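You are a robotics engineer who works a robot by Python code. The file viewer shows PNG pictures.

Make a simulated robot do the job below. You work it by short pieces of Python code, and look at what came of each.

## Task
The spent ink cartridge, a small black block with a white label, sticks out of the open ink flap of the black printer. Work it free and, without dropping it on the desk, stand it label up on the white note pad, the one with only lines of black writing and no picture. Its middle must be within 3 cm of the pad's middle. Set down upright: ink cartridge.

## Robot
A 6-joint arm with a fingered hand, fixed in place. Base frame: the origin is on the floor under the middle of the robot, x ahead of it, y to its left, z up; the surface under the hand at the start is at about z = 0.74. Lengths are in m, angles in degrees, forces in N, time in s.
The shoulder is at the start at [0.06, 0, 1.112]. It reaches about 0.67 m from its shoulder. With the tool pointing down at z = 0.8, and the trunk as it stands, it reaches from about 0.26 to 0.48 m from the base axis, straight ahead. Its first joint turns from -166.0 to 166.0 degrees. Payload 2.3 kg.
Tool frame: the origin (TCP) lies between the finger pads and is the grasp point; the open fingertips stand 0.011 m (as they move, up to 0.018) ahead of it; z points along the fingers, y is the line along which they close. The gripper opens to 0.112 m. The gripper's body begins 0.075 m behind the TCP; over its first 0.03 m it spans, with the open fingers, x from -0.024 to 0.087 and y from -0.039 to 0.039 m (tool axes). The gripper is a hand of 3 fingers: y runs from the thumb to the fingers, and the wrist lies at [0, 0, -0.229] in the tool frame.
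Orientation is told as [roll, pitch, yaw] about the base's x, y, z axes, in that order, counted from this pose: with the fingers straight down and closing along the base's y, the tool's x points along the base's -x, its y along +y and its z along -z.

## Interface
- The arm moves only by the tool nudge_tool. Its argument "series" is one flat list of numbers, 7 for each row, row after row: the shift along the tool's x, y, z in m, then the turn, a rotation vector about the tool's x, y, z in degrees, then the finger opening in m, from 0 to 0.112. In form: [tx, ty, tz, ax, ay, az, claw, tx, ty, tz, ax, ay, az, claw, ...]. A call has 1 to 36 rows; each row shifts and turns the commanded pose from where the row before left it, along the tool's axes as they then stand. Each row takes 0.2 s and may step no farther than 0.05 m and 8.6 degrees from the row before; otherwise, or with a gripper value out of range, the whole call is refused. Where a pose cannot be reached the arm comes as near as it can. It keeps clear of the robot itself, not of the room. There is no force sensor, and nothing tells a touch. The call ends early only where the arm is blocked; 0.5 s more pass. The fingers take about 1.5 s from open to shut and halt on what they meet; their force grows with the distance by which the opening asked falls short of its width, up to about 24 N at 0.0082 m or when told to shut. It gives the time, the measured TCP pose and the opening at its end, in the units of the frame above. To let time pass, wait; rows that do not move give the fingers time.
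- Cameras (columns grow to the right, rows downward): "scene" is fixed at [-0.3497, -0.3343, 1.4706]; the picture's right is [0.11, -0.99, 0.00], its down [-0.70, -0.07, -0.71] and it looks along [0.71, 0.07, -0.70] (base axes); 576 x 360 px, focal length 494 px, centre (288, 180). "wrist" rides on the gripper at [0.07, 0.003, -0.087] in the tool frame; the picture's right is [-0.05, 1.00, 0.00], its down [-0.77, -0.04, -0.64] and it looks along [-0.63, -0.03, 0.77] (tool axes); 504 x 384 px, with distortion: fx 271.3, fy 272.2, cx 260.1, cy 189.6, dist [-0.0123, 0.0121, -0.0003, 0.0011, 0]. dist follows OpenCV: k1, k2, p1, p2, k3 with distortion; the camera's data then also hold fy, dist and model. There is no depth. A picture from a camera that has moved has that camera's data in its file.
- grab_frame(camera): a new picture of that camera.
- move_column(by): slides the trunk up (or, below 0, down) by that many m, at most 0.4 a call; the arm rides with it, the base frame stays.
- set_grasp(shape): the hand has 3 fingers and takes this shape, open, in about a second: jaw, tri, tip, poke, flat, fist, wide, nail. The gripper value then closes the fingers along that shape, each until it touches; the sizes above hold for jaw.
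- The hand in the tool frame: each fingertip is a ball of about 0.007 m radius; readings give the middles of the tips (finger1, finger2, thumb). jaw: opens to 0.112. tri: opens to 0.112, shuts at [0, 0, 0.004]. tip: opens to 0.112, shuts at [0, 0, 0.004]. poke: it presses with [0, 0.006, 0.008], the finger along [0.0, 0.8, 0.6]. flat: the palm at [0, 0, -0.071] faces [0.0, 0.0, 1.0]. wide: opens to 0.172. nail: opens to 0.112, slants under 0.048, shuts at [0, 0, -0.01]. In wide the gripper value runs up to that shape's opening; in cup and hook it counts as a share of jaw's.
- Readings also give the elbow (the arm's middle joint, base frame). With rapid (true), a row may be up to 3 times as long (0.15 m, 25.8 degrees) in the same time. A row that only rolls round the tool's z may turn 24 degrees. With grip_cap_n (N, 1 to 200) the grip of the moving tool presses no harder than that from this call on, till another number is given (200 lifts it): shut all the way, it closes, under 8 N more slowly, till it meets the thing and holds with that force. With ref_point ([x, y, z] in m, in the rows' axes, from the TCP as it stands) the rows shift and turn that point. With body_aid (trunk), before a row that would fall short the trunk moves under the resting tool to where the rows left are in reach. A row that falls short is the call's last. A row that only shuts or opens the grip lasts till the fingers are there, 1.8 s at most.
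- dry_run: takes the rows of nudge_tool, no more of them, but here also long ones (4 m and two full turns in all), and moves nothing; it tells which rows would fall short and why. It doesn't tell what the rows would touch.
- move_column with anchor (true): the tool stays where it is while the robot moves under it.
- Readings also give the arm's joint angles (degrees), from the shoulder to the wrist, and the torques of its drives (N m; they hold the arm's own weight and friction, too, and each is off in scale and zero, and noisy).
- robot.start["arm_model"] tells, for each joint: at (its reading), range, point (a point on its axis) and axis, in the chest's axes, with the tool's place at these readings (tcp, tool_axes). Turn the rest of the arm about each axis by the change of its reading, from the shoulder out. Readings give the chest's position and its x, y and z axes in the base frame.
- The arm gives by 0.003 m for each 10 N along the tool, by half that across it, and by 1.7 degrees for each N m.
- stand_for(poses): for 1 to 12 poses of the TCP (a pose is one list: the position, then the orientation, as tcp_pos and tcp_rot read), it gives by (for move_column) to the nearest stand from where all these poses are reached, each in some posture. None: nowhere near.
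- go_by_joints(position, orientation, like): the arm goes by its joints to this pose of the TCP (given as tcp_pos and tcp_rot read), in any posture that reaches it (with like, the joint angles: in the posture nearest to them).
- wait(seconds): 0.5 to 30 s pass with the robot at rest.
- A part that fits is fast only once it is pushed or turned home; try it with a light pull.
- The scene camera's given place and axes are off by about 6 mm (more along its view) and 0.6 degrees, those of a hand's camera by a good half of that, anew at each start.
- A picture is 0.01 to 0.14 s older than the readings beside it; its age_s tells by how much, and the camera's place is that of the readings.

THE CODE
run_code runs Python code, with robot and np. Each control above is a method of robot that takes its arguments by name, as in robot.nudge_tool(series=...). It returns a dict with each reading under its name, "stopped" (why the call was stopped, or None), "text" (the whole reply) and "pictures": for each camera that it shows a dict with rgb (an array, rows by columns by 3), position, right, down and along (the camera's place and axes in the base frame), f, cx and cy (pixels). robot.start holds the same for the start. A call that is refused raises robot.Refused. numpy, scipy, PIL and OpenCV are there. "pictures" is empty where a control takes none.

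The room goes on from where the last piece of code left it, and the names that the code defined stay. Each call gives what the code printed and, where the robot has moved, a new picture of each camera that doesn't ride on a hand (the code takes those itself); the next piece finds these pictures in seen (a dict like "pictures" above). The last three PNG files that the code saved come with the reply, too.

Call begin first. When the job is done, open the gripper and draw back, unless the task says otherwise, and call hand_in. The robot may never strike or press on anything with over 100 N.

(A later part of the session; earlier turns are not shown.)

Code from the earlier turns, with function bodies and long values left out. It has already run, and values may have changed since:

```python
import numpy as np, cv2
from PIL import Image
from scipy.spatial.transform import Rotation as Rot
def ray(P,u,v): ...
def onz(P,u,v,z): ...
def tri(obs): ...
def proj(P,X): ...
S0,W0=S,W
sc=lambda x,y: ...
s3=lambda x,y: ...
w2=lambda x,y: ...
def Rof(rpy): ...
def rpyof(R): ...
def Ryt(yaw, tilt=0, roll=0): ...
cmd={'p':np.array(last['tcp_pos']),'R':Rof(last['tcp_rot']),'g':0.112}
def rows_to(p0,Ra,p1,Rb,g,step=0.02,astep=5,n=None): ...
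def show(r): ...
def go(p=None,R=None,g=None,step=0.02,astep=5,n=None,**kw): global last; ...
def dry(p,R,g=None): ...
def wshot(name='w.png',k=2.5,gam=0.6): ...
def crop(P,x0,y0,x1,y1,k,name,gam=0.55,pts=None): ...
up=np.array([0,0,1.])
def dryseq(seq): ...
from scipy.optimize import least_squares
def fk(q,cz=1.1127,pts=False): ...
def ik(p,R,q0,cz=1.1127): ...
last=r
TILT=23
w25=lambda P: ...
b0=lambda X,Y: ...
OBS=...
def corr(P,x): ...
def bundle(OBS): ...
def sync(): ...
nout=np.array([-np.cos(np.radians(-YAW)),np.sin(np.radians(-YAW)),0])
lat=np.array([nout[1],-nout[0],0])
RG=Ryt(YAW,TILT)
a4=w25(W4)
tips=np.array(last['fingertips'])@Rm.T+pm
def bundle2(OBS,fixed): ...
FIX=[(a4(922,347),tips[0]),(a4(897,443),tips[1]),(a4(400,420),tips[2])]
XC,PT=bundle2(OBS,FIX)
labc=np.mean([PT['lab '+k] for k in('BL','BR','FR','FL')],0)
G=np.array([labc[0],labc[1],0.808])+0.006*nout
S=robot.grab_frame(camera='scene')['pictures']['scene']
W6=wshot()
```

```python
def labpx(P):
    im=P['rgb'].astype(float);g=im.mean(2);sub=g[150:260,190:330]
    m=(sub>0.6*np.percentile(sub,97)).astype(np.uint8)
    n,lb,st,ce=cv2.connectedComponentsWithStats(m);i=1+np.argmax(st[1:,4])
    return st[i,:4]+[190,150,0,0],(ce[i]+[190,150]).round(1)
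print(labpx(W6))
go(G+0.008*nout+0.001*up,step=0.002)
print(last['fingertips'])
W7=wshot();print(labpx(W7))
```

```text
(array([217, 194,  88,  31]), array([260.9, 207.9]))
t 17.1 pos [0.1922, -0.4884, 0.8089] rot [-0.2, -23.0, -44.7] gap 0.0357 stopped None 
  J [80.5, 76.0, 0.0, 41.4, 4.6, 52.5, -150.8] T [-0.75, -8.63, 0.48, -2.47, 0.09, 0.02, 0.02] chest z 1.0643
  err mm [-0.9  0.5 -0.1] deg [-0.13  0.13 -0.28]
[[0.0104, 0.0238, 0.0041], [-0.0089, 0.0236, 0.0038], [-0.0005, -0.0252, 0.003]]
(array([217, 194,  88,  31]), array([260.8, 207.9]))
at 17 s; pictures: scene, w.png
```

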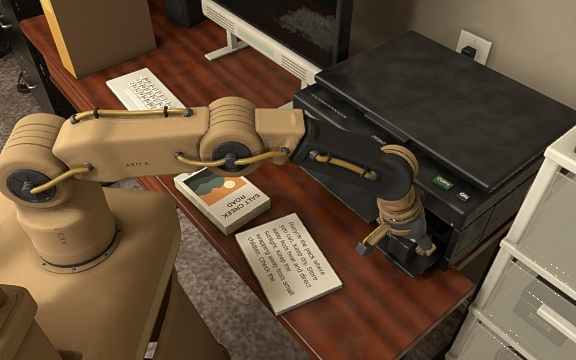

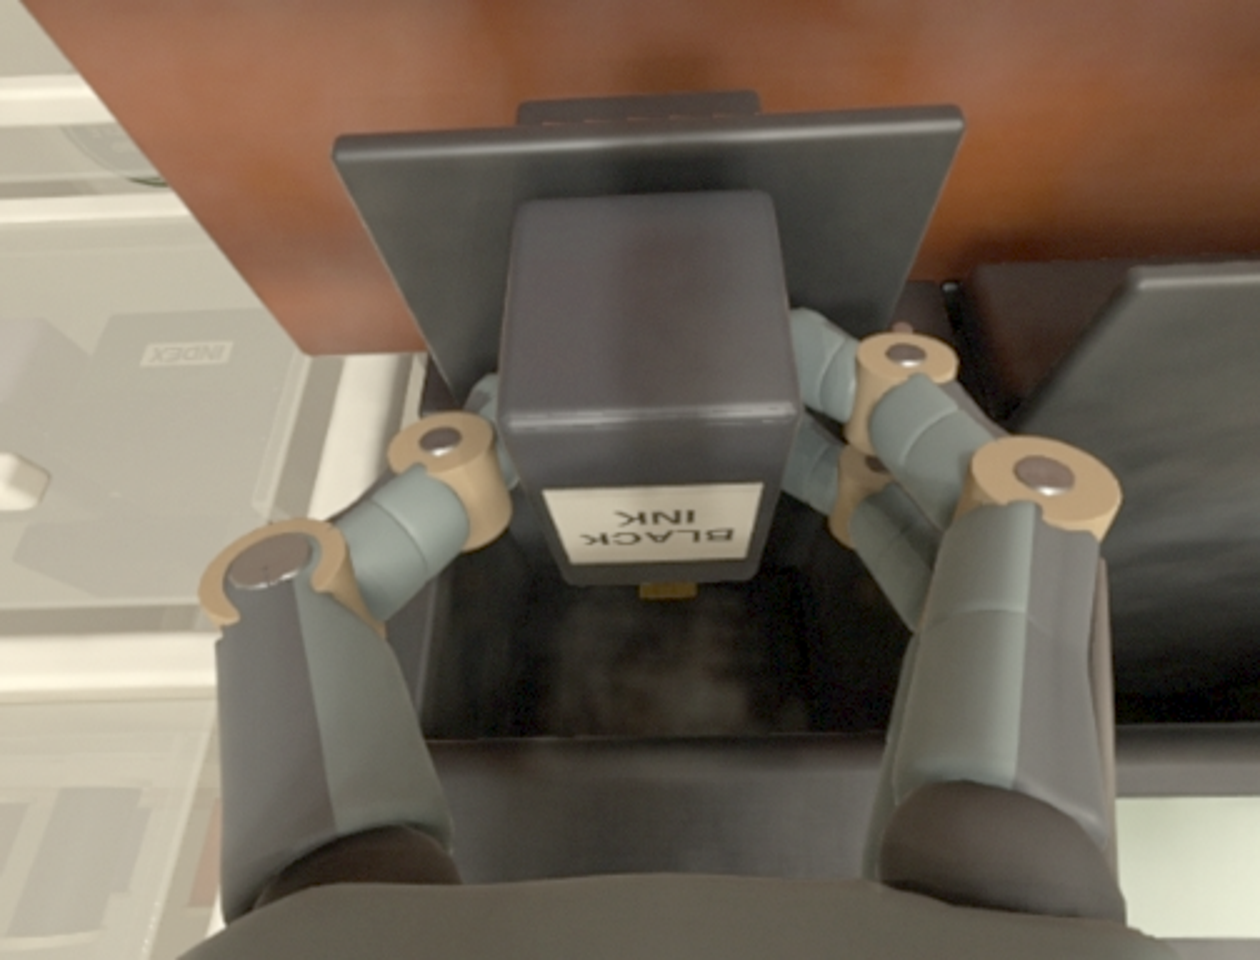

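```python
go(G+0.032*nout+0.005*up,step=0.005)
P=wshot('w0.png');print(labpx(P))
go(G+0.045*nout+0.05*up,step=0.01)
W8=wshot();print(labpx(W8))
S=robot.grab_frame(camera='scene')['pictures']['scene']
_=crop(S,320,150,480,290,7,'sc.png')
```

```text
t 18.4 pos [0.1763, -0.4721, 0.8135] rot [-0.2, -23.0, -44.7] gap 0.0357 stopped None 
  J [82.5, 67.6, 0.0, 58.4, 11.4, 43.7, -155.3] T [-0.74, -7.85, 0.34, -2.38, 0.07, 0.03, 0.07] chest z 1.0643
  err mm [0.3 0.  0.5] deg [-0.13  0.13 -0.28]
(array([217, 194,  88,  31]), array([261.1, 208.1]))
t 19.8 pos [0.166, -0.4626, 0.8581] rot [-0.2, -23.0, -44.7] gap 0.0357 stopped None 
  J [83.6, 57.4, 0.0, 66.4, 9.9, 46.5, -156.0] T [-0.89, -7.88, 0.55, -2.39, 0.07, 0.06, 0.04] chest z 1.0642
  err mm [-0.8  0.4  0.1] deg [-0.13  0.13 -0.28]
(array([217, 194,  88,  31]), array([261. , 208.2]))
at 20 s; pictures: scene, w0.png, w.png, sc.png
```

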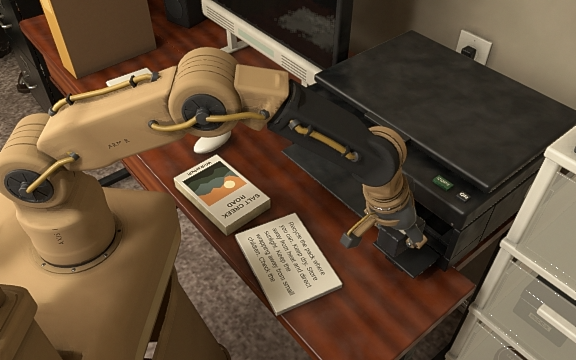

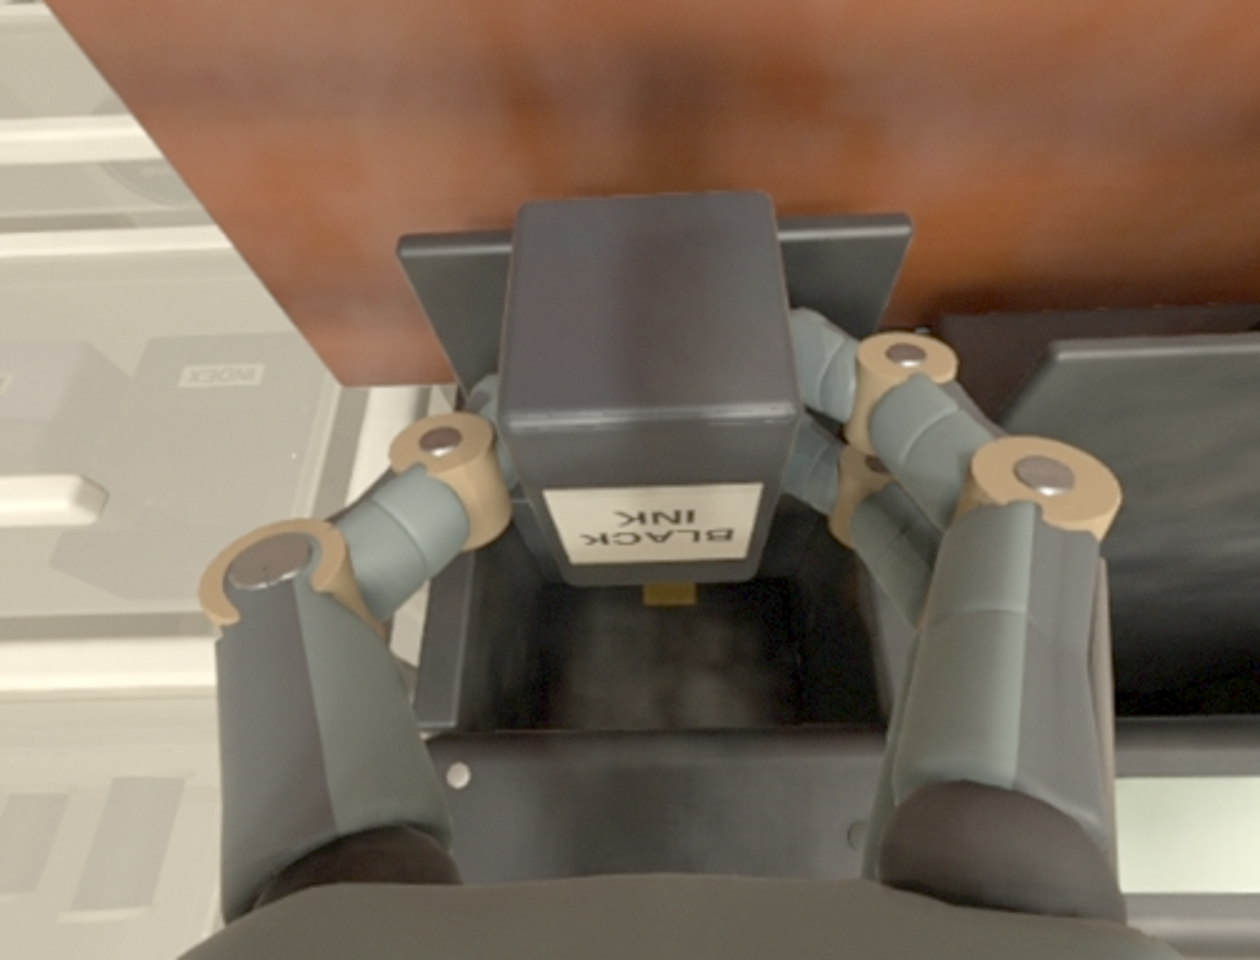

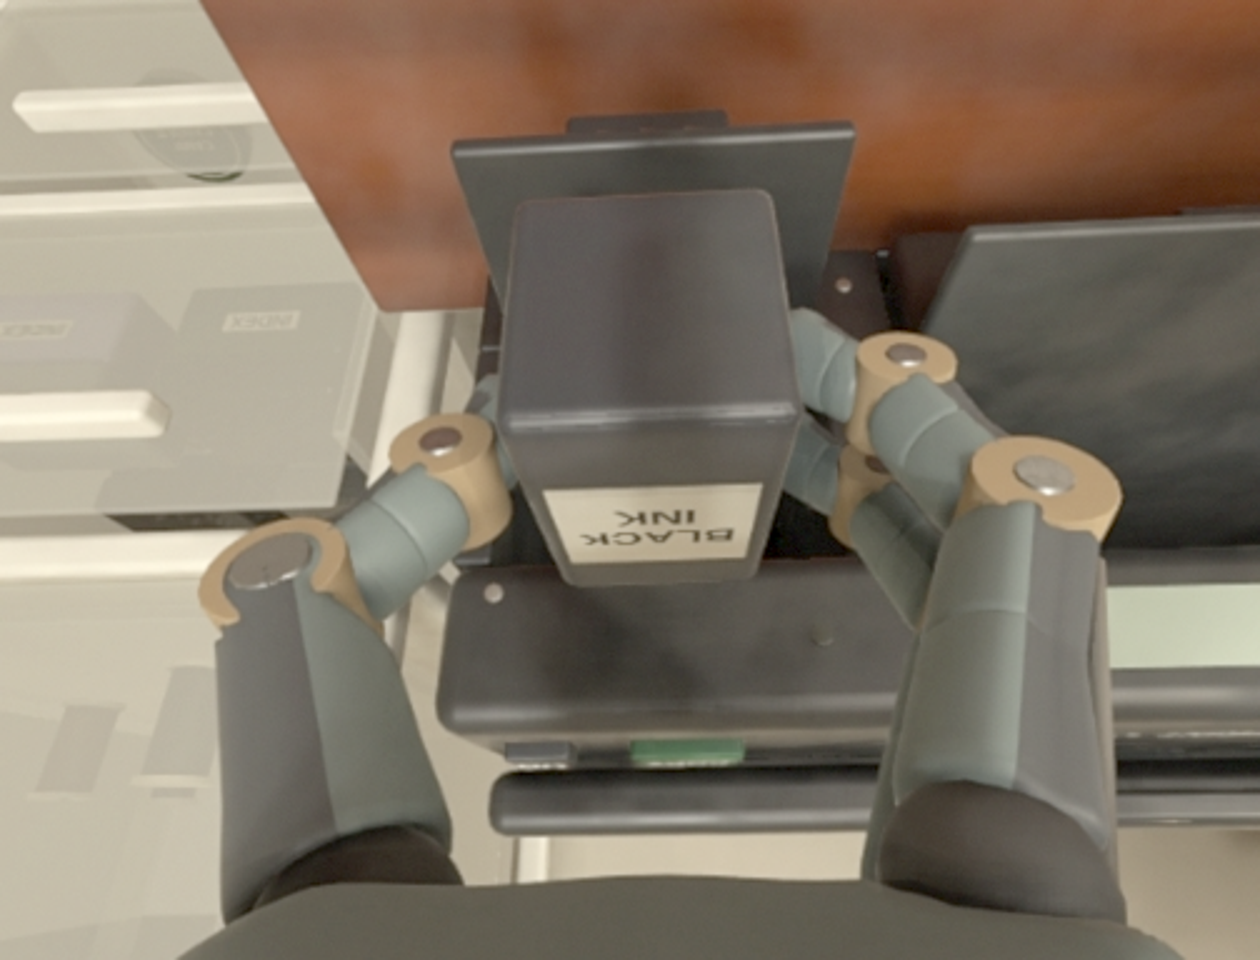

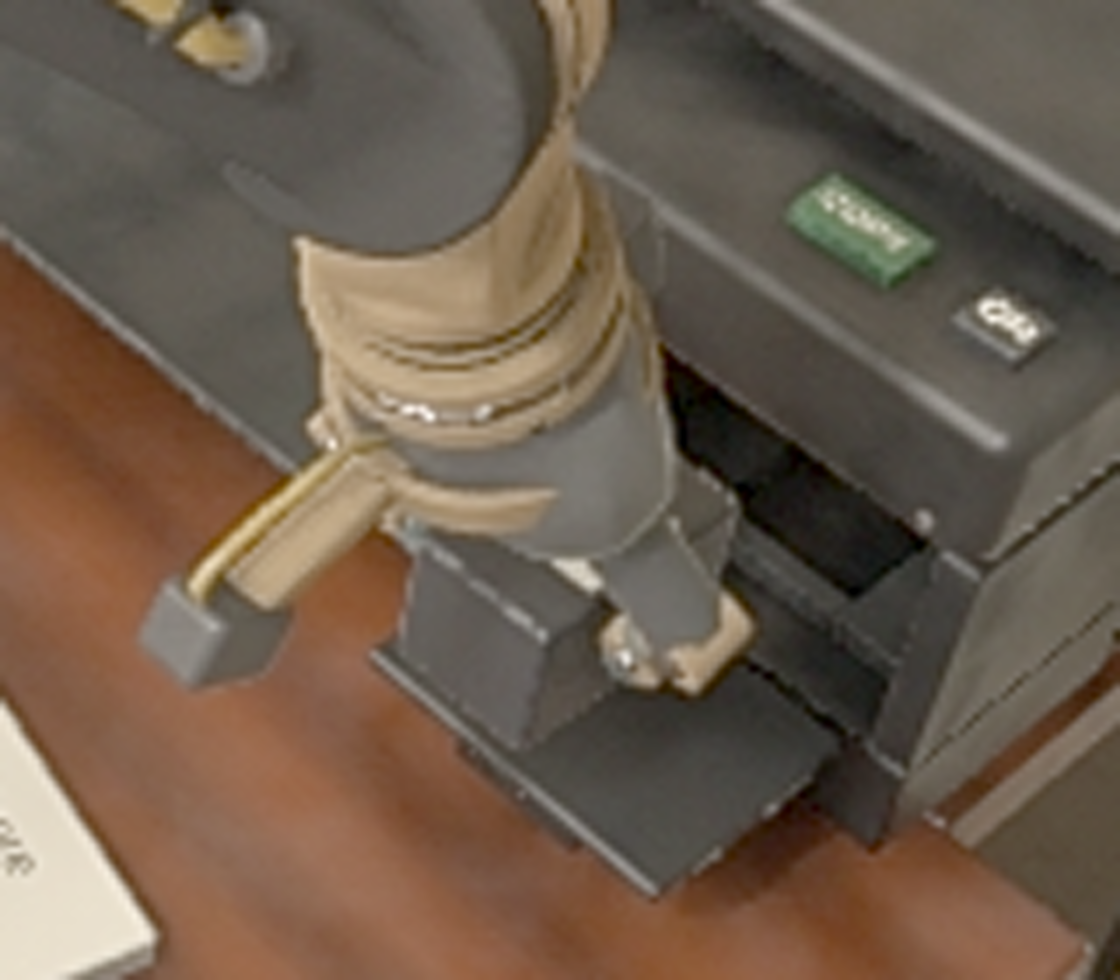

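```python
Sc=corr(S0,XC)
cs=np.array([onz(Sc,x/3,y/3,0.75) for x,y in [(886,639),(706,705),(829,940),(1026,852)]]);print(cs,cs.mean(0))
PAD=cs.mean(0)
off=RG.T@(np.array([labc[0],labc[1],0.808])-G)  # cartridge axis in the tool frame
def path_q(seq,cz=1.0643):
    q=np.array(last['joint angles']);p,R=cmd['p'],cmd['R'];out=[]
    for p1,R1 in seq:
        rv=Rot.from_matrix(R.T@R1).as_rotvec()
        for s in np.linspace(0,1,13)[1:]:
            q,e=ik(p+(p1-p)*s,R@Rot.from_rotvec(rv*s).as_matrix(),q,cz);out.append(np.r_[q,e])
        p,R=p1,R1
    return np.array(out)
for yaw in (-44.5,-70,-90,-110,-135,-160,-180,0,20):
    R=Ryt(yaw,TILT);p=PAD-R@off;p[2]=0.776
    Q=path_q([(p+0.08*up,R),(p,R)])
    print(yaw,'min',Q.min(0).round(0),'max',Q.max(0).round(1),'maxstep',np.abs(np.diff(Q,axis=0)).max().round(0),'end',Q[-1].round(0))
    dryseq([(p+0.08*up,R),(p,R)])
```

```text
[[ 0.2851 -0.289   0.75  ]
 [ 0.2186 -0.1836  0.75  ]
 [ 0.0659 -0.2789  0.75  ]
 [ 0.1336 -0.3833  0.75  ]] [ 0.1758 -0.2837  0.75  ]
-44.5 min [  77.   26.    0.   74.   14.   14. -275.    0.] max [  83.5   53.9    0.   135.7  139.2   42.2 -157.9    0. ] maxstep 13.0 end [  77.   47.    0.  132.  139.   26. -275.    0.]
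7 would fall short: row 4, 5, 6, 7 (row 4: joint 6 at its end (1 is at the shoulder); short by 0.035 m and 0.0 degrees; another posture of the arm reaches the last pose; with body_aid the robot looks for a place from which the rows are in reach)
-70 min [  67.   24.    0.   75.   14.    3. -280.    0.] max [  83.1   53.4    0.   138.9  189.3   40.6 -148.6    0. ] maxstep 52.0 end [  67.   47.    0.  135.  176.   29. -277.    0.]
7 would fall short: row 5, 6, 7 (row 5: joint 6 at its end (1 is at the shoulder); short by 0.035 m and 5.0 degrees; another posture of the arm reaches the last pose; with body_aid the robot looks for a place from which the rows are in reach)
-90 min [  58.   26.    0.   76. -154.    5. -152.    0.] max [ 82.8  53.    0.  136.   18.9  39.4  82.5   0. ] maxstep 50.0 end [  58.   47.    0.  132. -154.   26.   83.    0.]
8 every row is in reach
-110 min [  53.   29.    0.   77. -114.   10. -150.    0.] max [ 82.4  52.7   0.  128.9  14.3  38.3  68.7   0. ] maxstep 31.0 end [  53.   49.    0.  125. -114.   23.   69.    0.]
11 every row is in reach
-135 min [  50.   34.    0.   77.  -69.   15. -146.    0.] max [ 82.   52.3   0.  116.5  12.3  40.7  45.6   0. ] maxstep 28.0 end [ 50.  52.   0. 113. -69.  31.  46.   0.]
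14 every row is in reach
-160 min [  51.   39.    0.   78.  -52.   19. -143.    0.] max [ 81.6  56.6   0.  106.4  11.5  57.2  38.6   0. ] maxstep 30.0 end [ 51.  57.   0.  98. -48.  45.  39.   0.]
17 every row is in reach
-180 min [  53.   41.    0.   79.  -49.   21. -140.    0.] max [ 81.2  61.1   0.  101.1  10.7  69.8  40.    0. ] maxstep 32.0 end [ 53.  61.   0.  86. -40.  58.  40.   0.]
19 every row is in reach
0 min [  84.   35.    0.   72.   14.   31. -241.    0.] max [  86.    55.     0.   116.    52.7   45.1 -163.1    0. ] maxstep 6.0 end [  86.   52.    0.  112.   53.   31. -241.    0.]
8 would fall short: row 2, 3, 4, 5, 6, 7, 8 (row 2: joint 6 at its end (1 is at the shoulder); short by 0.018 m and 5.0 degrees; another posture of the arm reaches the last pose; with body_aid the robot looks for a place from which the rows are in reach)
20 min [  84.   40.    0.   71.   14.   42. -241.    0.] max [  86.7   55.7    0.   104.4   28.4   54.3 -165.3    0. ] maxstep 8.0 end [  85.   56.    0.  101.   28.   42. -241.    0.]
11 would fall short: row 2, 3, 4, 5, 6, 7, 8, 9, 11 (row 2: joint 6 at its end (1 is at the shoulder); short by 0.009 m and 3.0 degrees; another posture of the arm reaches the last pose; with body_aid the robot looks for a place from which the rows are in reach)
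at 20 s; pictures: scene
```

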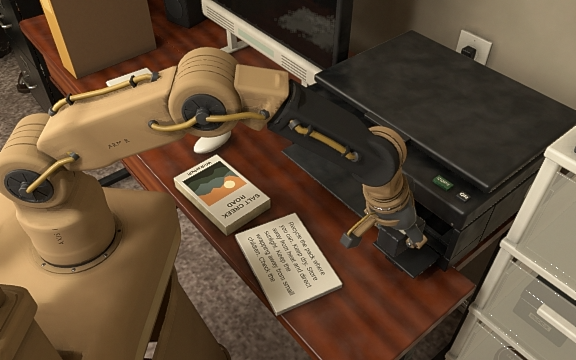

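```python
RP=Ryt(-135,TILT);PP=PAD-RP@off;PP[2]=0.776
go(PP+0.08*up,RP,n=30)
W9=wshot();print(labpx(W9))
S=robot.grab_frame(camera='scene')['pictures']['scene']
_=crop(S,200,150,380,330,6,'sc.png',gam=0.8)
```

```text
t 26.4 pos [0.1799, -0.2794, 0.8561] rot [0.1, -23.0, -135.5] gap 0.0357 stopped None 
  J [49.5, 34.6, 0.0, 116.0, -53.0, 41.1, 21.5] T [-0.37, -6.29, 0.52, -1.05, -0.18, 0.09, 0.03] chest z 1.0643
  err mm [-0.2  0.1  0.1] deg [-0.07 -0.06 -0.46]
(array([190, 213,  87,  47]), array([220.5, 241.9]))
at 26 s; pictures: scene, w.png, sc.png
```

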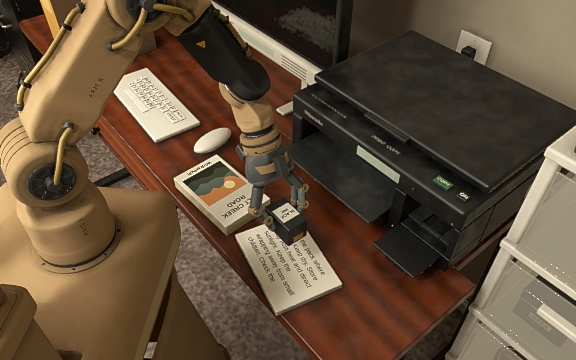

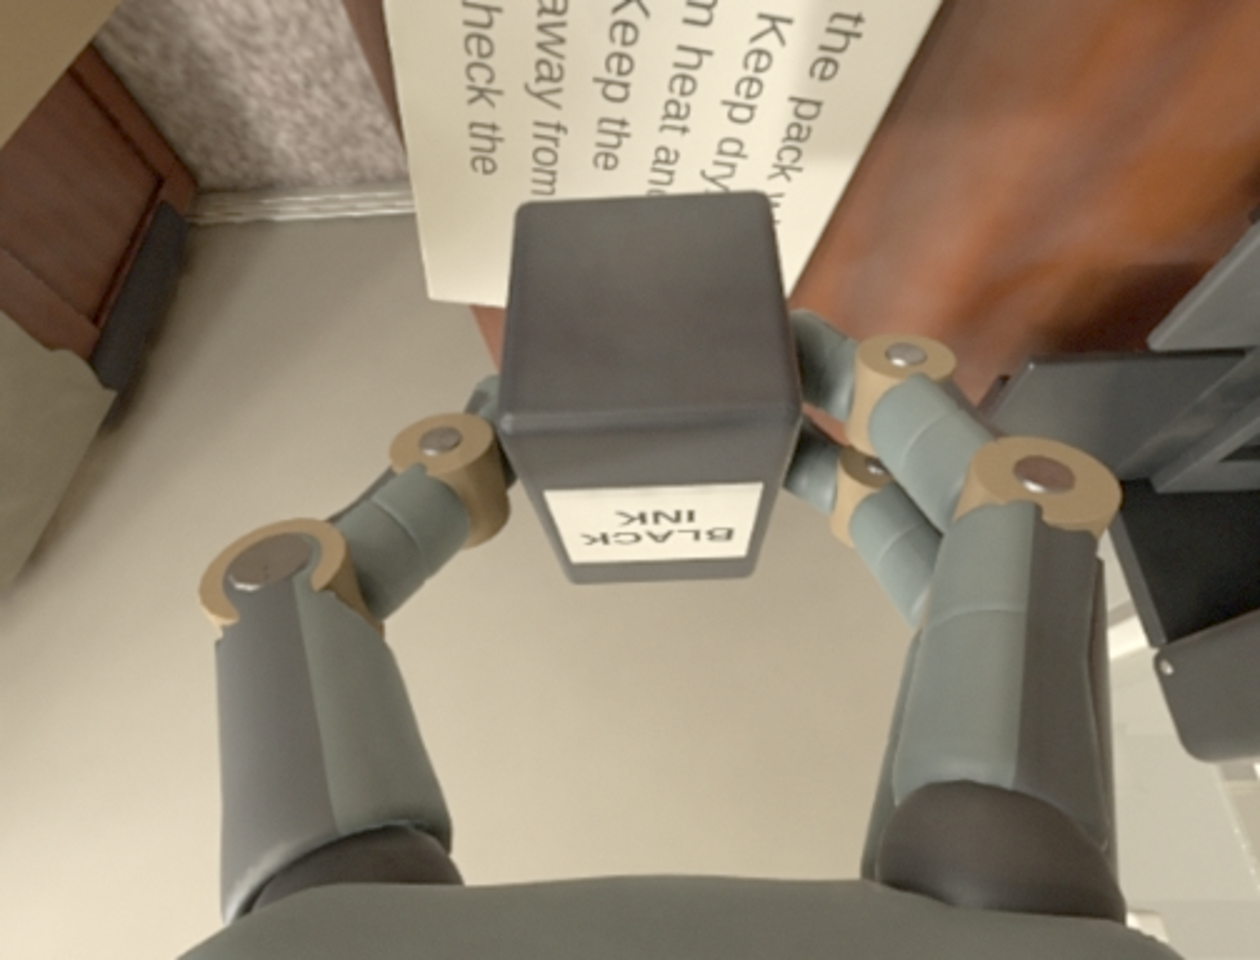

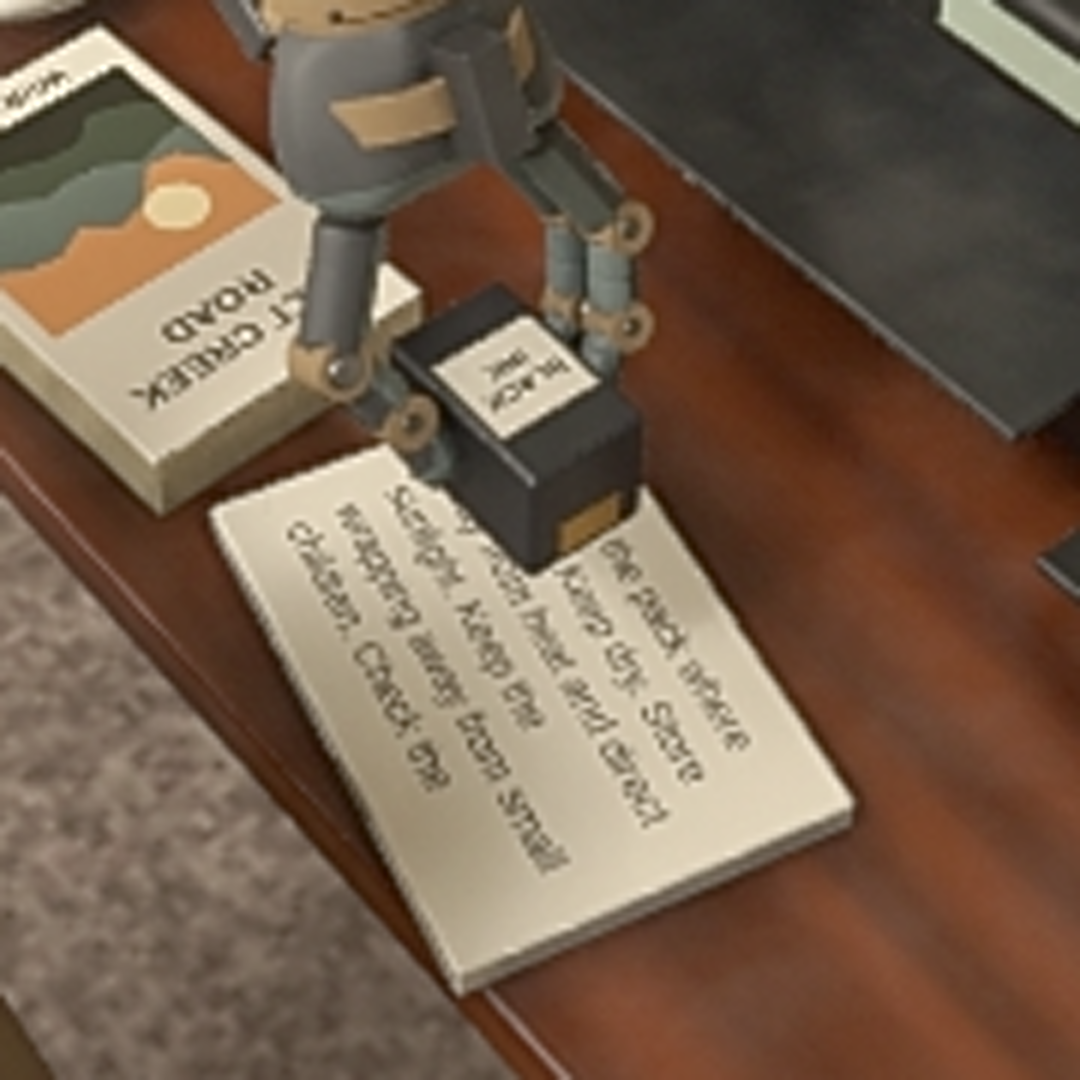

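```python
print('pad corner',tri([(corr(W9,XC),428/2.5-.5,298/2.5-.5),(Sc,829/3,940/3)]))
go(PP+0.011*up,RP,step=0.01)
WA=wshot()
S=robot.grab_frame(camera='scene')['pictures']['scene']
Rm=Rof(last['tcp_rot']);pm=np.array(last['tcp_pos'])
box=np.array([labc+a*nout*0.0325+b*lat*0.0185-c*up*0.042 for a in(-1,1) for b in(-1,1) for c in(0,1)])
boxT=(box-np.array([0.1987,-0.4939,0.8076]))@Rof([-0.2,-22.9,-44.8])
bw=boxT@Rm.T+pm;print(bw)
Sx=corr(S,XC);Sx['cx']-=.5;Sx['cy']-=.5
_=crop(Sx,230,200,350,320,9,'sc.png',gam=0.7,pts=bw)
```

```text
pad corner (array([ 0.0658, -0.2789,  0.7503]), [0.0, 0.0])
t 28.1 pos [0.1811, -0.277, 0.7871] rot [-0.1, -23.1, -135.2] gap 0.0357 stopped None 
  J [49.2, 49.6, 0.0, 113.3, -66.0, 31.9, 42.3] T [-0.8, -6.4, 0.51, -0.62, -0.13, 0.15, 0.05] chest z 1.0643
  err mm [1.  2.5 0.1] deg [-0.01  0.14 -0.24]
[[ 0.1402 -0.2913  0.8043]
 [ 0.1401 -0.2915  0.7623]
 [ 0.1664 -0.3174  0.8044]
 [ 0.1664 -0.3176  0.7624]
 [ 0.1861 -0.2453  0.8041]
 [ 0.186  -0.2454  0.7621]
 [ 0.2123 -0.2714  0.8041]
 [ 0.2122 -0.2715  0.7621]]
at 28 s; pictures: scene, w.png, sc.png
```

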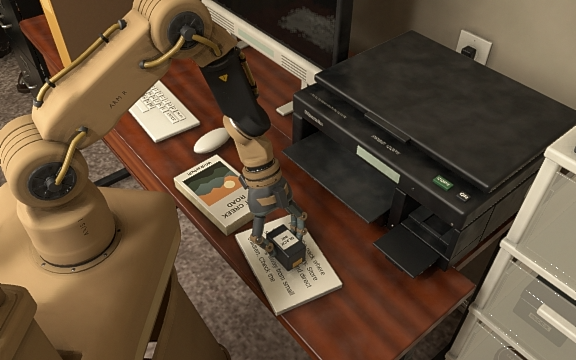

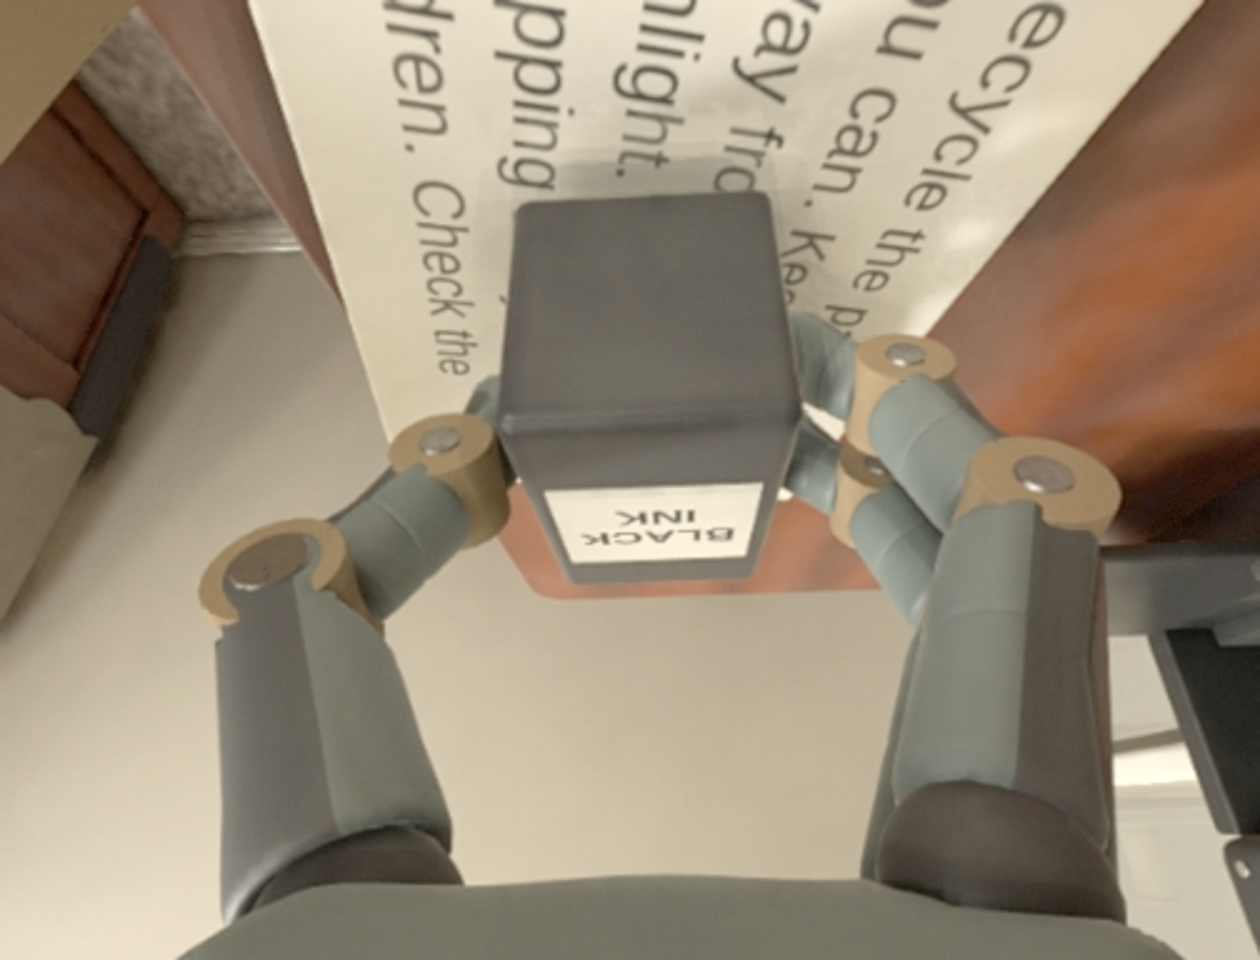

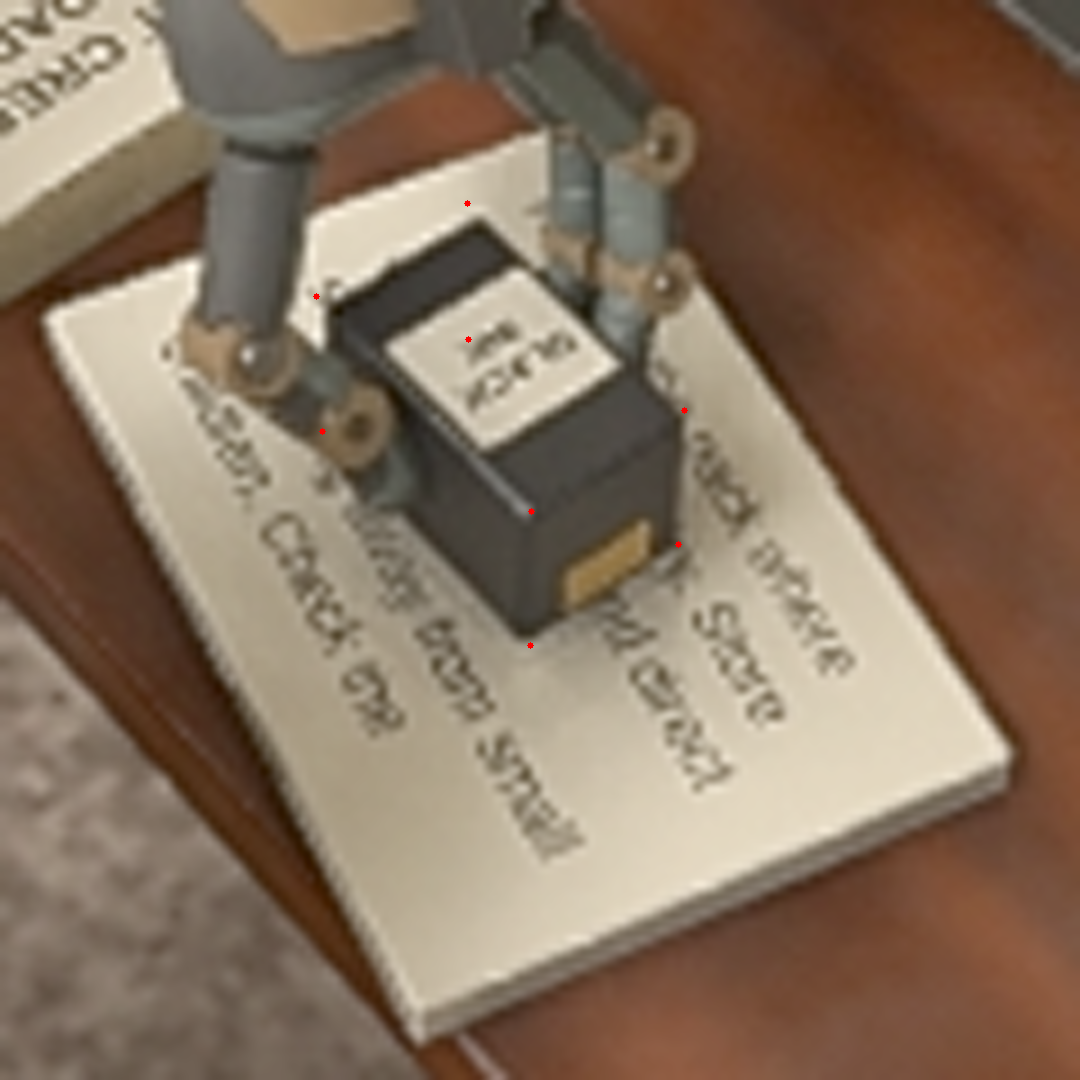

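```python
def shift(Pa,Pb,box):
    x0,y0,x1,y1=box
    a=cv2.cvtColor(Pa['rgb'],cv2.COLOR_RGB2GRAY).astype(np.float32);b=cv2.cvtColor(Pb['rgb'],cv2.COLOR_RGB2GRAY).astype(np.float32)
    m=12
    r=cv2.matchTemplate(b[y0-m:y1+m,x0-m:x1+m],a[y0:y1,x0:x1],cv2.TM_CCOEFF_NORMED)
    j,i=np.unravel_index(r.argmax(),r.shape)
    if 0<i<2*m and 0<j<2*m:
        sx=(r[j,i-1]-r[j,i+1])/(2*(r[j,i-1]-2*r[j,i]+r[j,i+1]));sy=(r[j-1,i]-r[j+1,i])/(2*(r[j-1,i]-2*r[j,i]+r[j+1,i]))
    else: sx=sy=0
    return round(float(i-m+sx),2),round(float(j-m+sy),2)
LAB=(212,188,310,230);TXT=(160,70,195,150)
grab=lambda:robot.grab_frame(camera='wrist')['pictures']['wrist']
p=cmd['p'].copy();p[2]=0.780;go(p,step=0.003);prev=grab();ref=prev
for z in (0.778,0.7765,0.775,0.7735):
    p[2]=z;go(p.copy(),n=1);P=grab()
    sl,st=shift(ref,P,LAB),shift(prev,P,TXT);print('   z',z,'label',sl,'text',st);prev=P
    if abs(sl[1])>0.5 or abs(sl[0])>0.5: break
WB=wshot()
```

```text
t 28.9 pos [0.1802, -0.2784, 0.7804] rot [0.0, -23.1, -135.2] gap 0.0357 stopped None 
  J [49.4, 51.0, 0.0, 112.8, -67.4, 31.3, 44.0] T [-0.59, -6.09, 0.51, -1.0, -0.12, 0.16, 0.04] chest z 1.0643
  err mm [0.1 1.1 0.4] deg [-0.07  0.07 -0.2 ]
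t 29.3 pos [0.181, -0.2782, 0.7781] rot [0.0, -23.1, -135.2] gap 0.0357 stopped None 
  J [49.4, 51.4, 0.0, 112.8, -68.1, 31.0, 44.9] T [-0.7, -6.49, 0.49, -0.67, -0.09, 0.21, 0.03] chest z 1.0643
  err mm [0.9 1.3 0.1] deg [-0.07  0.07 -0.2 ]
   z 0.778 label (-0.01, 0.0) text (-0.01, 2.93)
t 29.7 pos [0.1812, -0.2771, 0.7777] rot [0.2, -23.1, -135.3] gap 0.0357 stopped None 
  J [49.3, 51.6, 0.0, 112.7, -68.3, 31.0, 45.4] T [-1.19, -4.5, 0.45, -0.52, 0.06, -0.26, 0.0] chest z 1.064
  err mm [1.1 2.4 1.2] deg [-0.2  -0.06 -0.22]
   z 0.7765 label (-0.27, 0.36) text (-0.09, 1.61)
t 30.4 pos [0.1813, -0.277, 0.7776] rot [0.2, -23.1, -135.3] gap 0.0357 stopped None 
  J [49.3, 51.7, 0.0, 112.7, -68.5, 31.0, 45.6] T [-1.3, -4.27, 0.49, -0.06, 0.17, -0.33, -0.01] chest z 1.0639
  err mm [1.2 2.5 2.6] deg [-0.2  -0.06 -0.22]
   z 0.775 label (-0.19, 1.08) text (-0.1, 0.83)
at 30 s; pictures: scene, w.png
```

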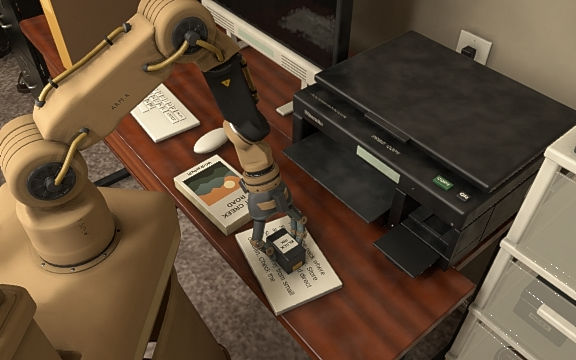

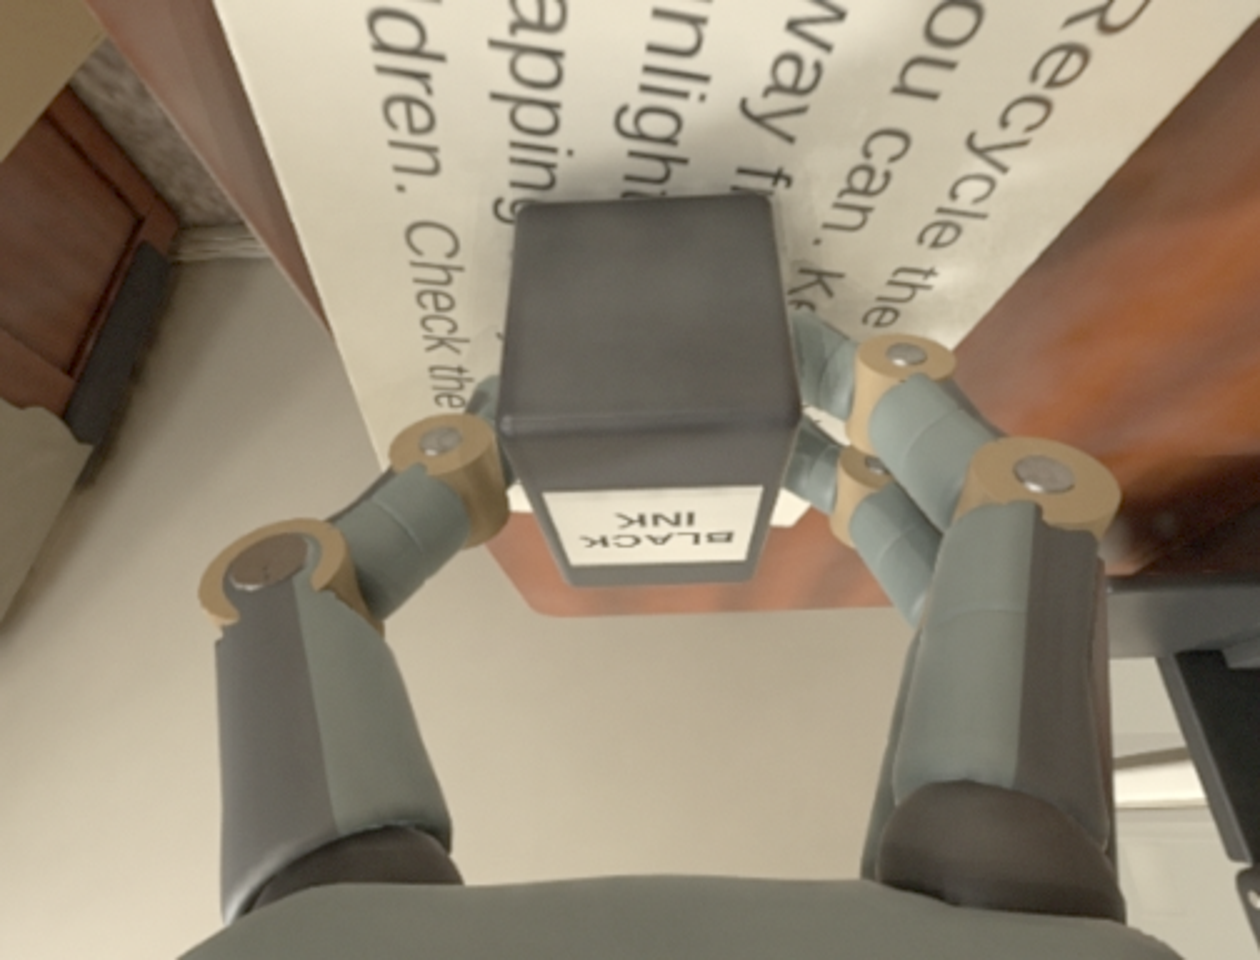

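```python
p[2]=0.7768;go(p.copy(),n=1)
go(g=0.034,n=2)
go(g=0.042,n=2)
go(g=0.055,n=2)
go(g=0.075,n=2)
WC=wshot()
```

```text
t 31.0 pos [0.1814, -0.2771, 0.7779] rot [0.2, -23.1, -135.3] gap 0.0357 stopped None 
  J [49.3, 51.5, 0.0, 112.8, -68.2, 31.0, 45.2] T [-1.14, -5.18, 0.42, -0.6, 0.03, 0.05, 0.0] chest z 1.0638
  err mm [1.3 2.4 1.1] deg [-0.2  -0.06 -0.22]
t 31.9 pos [0.1816, -0.277, 0.7782] rot [0.1, -23.1, -135.2] gap 0.0357 stopped None 
  J [49.3, 51.5, 0.0, 112.7, -68.1, 31.1, 45.1] T [-0.68, -5.49, 0.47, -0.25, 0.16, 0.07, -0.05] chest z 1.0639
  err mm [1.5 2.5 1.4] deg [-0.14  0.01 -0.16]
t 33.0 pos [0.1816, -0.277, 0.7773] rot [0.1, -23.0, -135.2] gap 0.0405 stopped None 
  J [49.3, 51.7, 0.0, 112.7, -68.2, 31.0, 45.2] T [-0.71, -6.45, 0.35, -0.8, -0.06, 0.2, 0.02] chest z 1.0638
  err mm [1.5 2.5 0.5] deg [-0.07 -0.06 -0.16]
t 34.0 pos [0.1816, -0.277, 0.7773] rot [0.0, -23.1, -135.3] gap 0.0546 stopped None 
  J [49.3, 51.6, 0.0, 112.7, -68.2, 31.0, 45.2] T [-0.69, -6.21, 0.53, -0.77, -0.04, 0.21, 0.02] chest z 1.0639
  err mm [1.5 2.5 0.5] deg [-0.07  0.07 -0.3 ]
t 35.2 pos [0.1816, -0.277, 0.7773] rot [0.0, -23.0, -135.3] gap 0.0744 stopped None 
  J [49.3, 51.6, 0.0, 112.7, -68.2, 31.0, 45.2] T [-0.65, -6.16, 0.58, -0.81, -0.06, 0.19, 0.02] chest z 1.0639
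  err mm [1.5 2.5 0.5] deg [ 0.  -0.  -0.3]
at 35 s; pictures: scene, w.png
```

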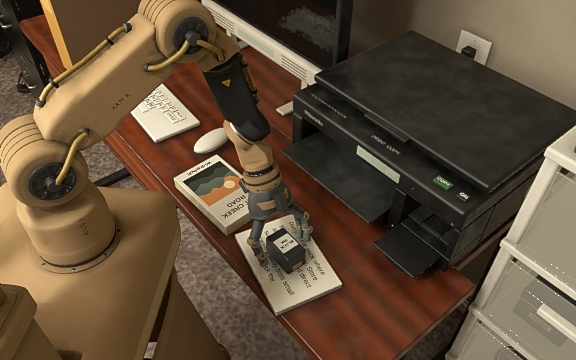

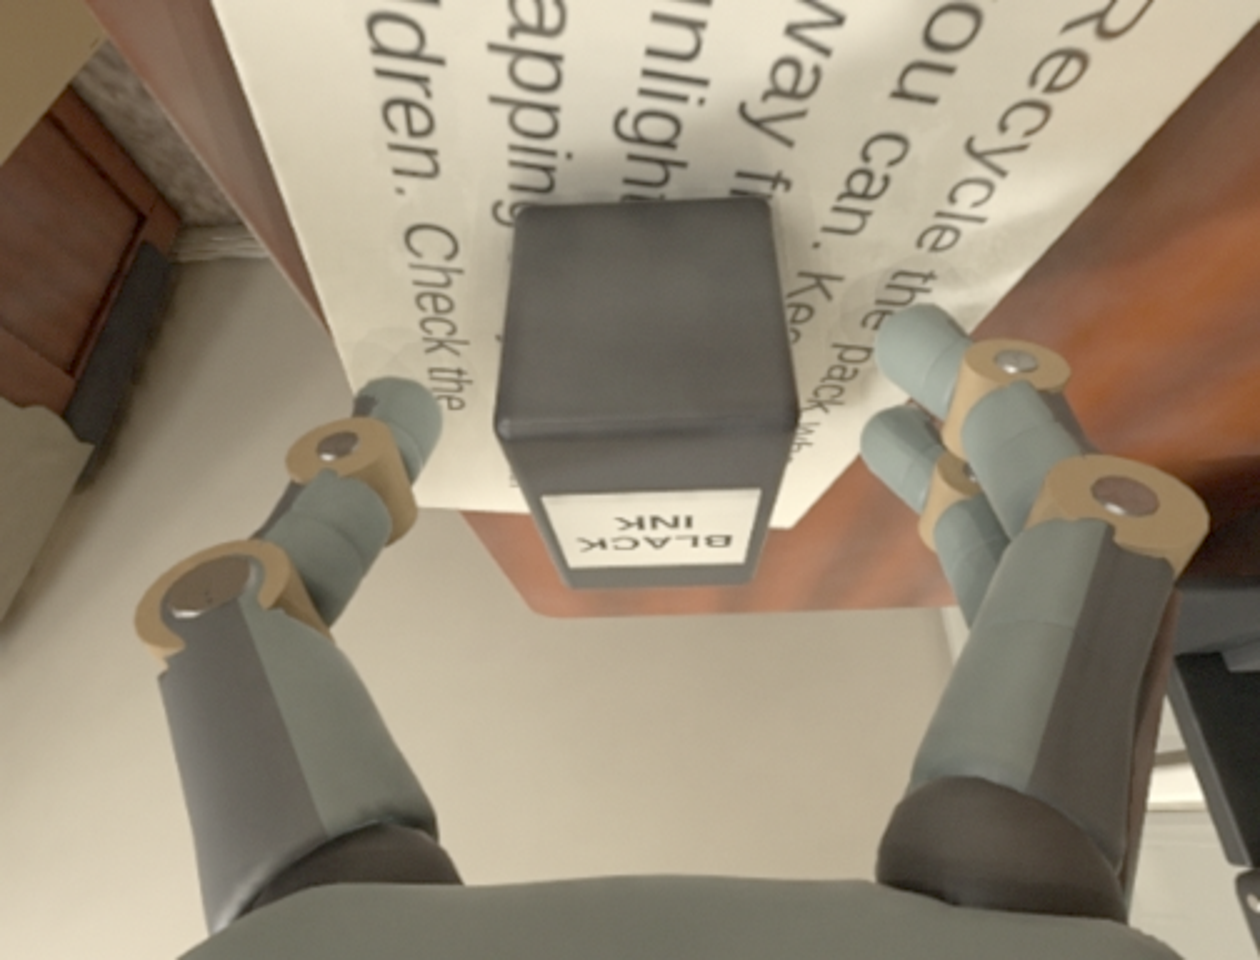

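```python
q=cmd['p']+0.07*up+0.02*np.array([.707,.707,0])
go(q,step=0.01)
q=q+0.09*up+0.05*np.array([.707,.707,0])
dryseq([(q,RP)])
go(q,g=0.112,step=0.015)
robot.wait(seconds=2)
WD=wshot(gam=0.9)
S=robot.grab_frame(camera='scene')['pictures']['scene']
Sx=corr(S,XC);Sx['cx']-=.5;Sx['cy']-=.5
cf=crop(Sx,230,200,350,320,9,'sc.png',gam=0.8,pts=np.vstack([cs,[PAD[0],PAD[1],0.792]]))
d=np.abs(S['rgb'].astype(int)-S0['rgb']).max(2)
Image.fromarray(np.clip(d*3,0,255).astype(np.uint8)).resize((1152,720)).save('d.png')
```

```text
t 37.8 pos [0.1945, -0.2639, 0.8466] rot [0.0, -23.0, -135.3] gap 0.0744 stopped None 
  J [45.4, 36.4, 0.0, 116.3, -53.4, 40.9, 26.5] T [-0.54, -5.83, 0.41, -1.28, -0.08, 0.17, 0.04] chest z 1.0639
  err mm [ 0.3  1.4 -0.2] deg [ 0.  -0.  -0.3]
3 every row is in reach
t 39.6 pos [0.2302, -0.2299, 0.9343] rot [0.0, -23.2, -135.2] gap 0.1119 stopped None 
  J [35.4, 21.4, 0.0, 111.1, -45.6, 64.6, 10.1] T [-0.3, -5.4, 0.44, -1.53, -0.13, 0.17, 0.01] chest z 1.0638
  err mm [ 0.7  0.1 -2.5] deg [-0.14  0.14 -0.2 ]
at 42 s; pictures: scene, w.png, sc.png, d.png
```

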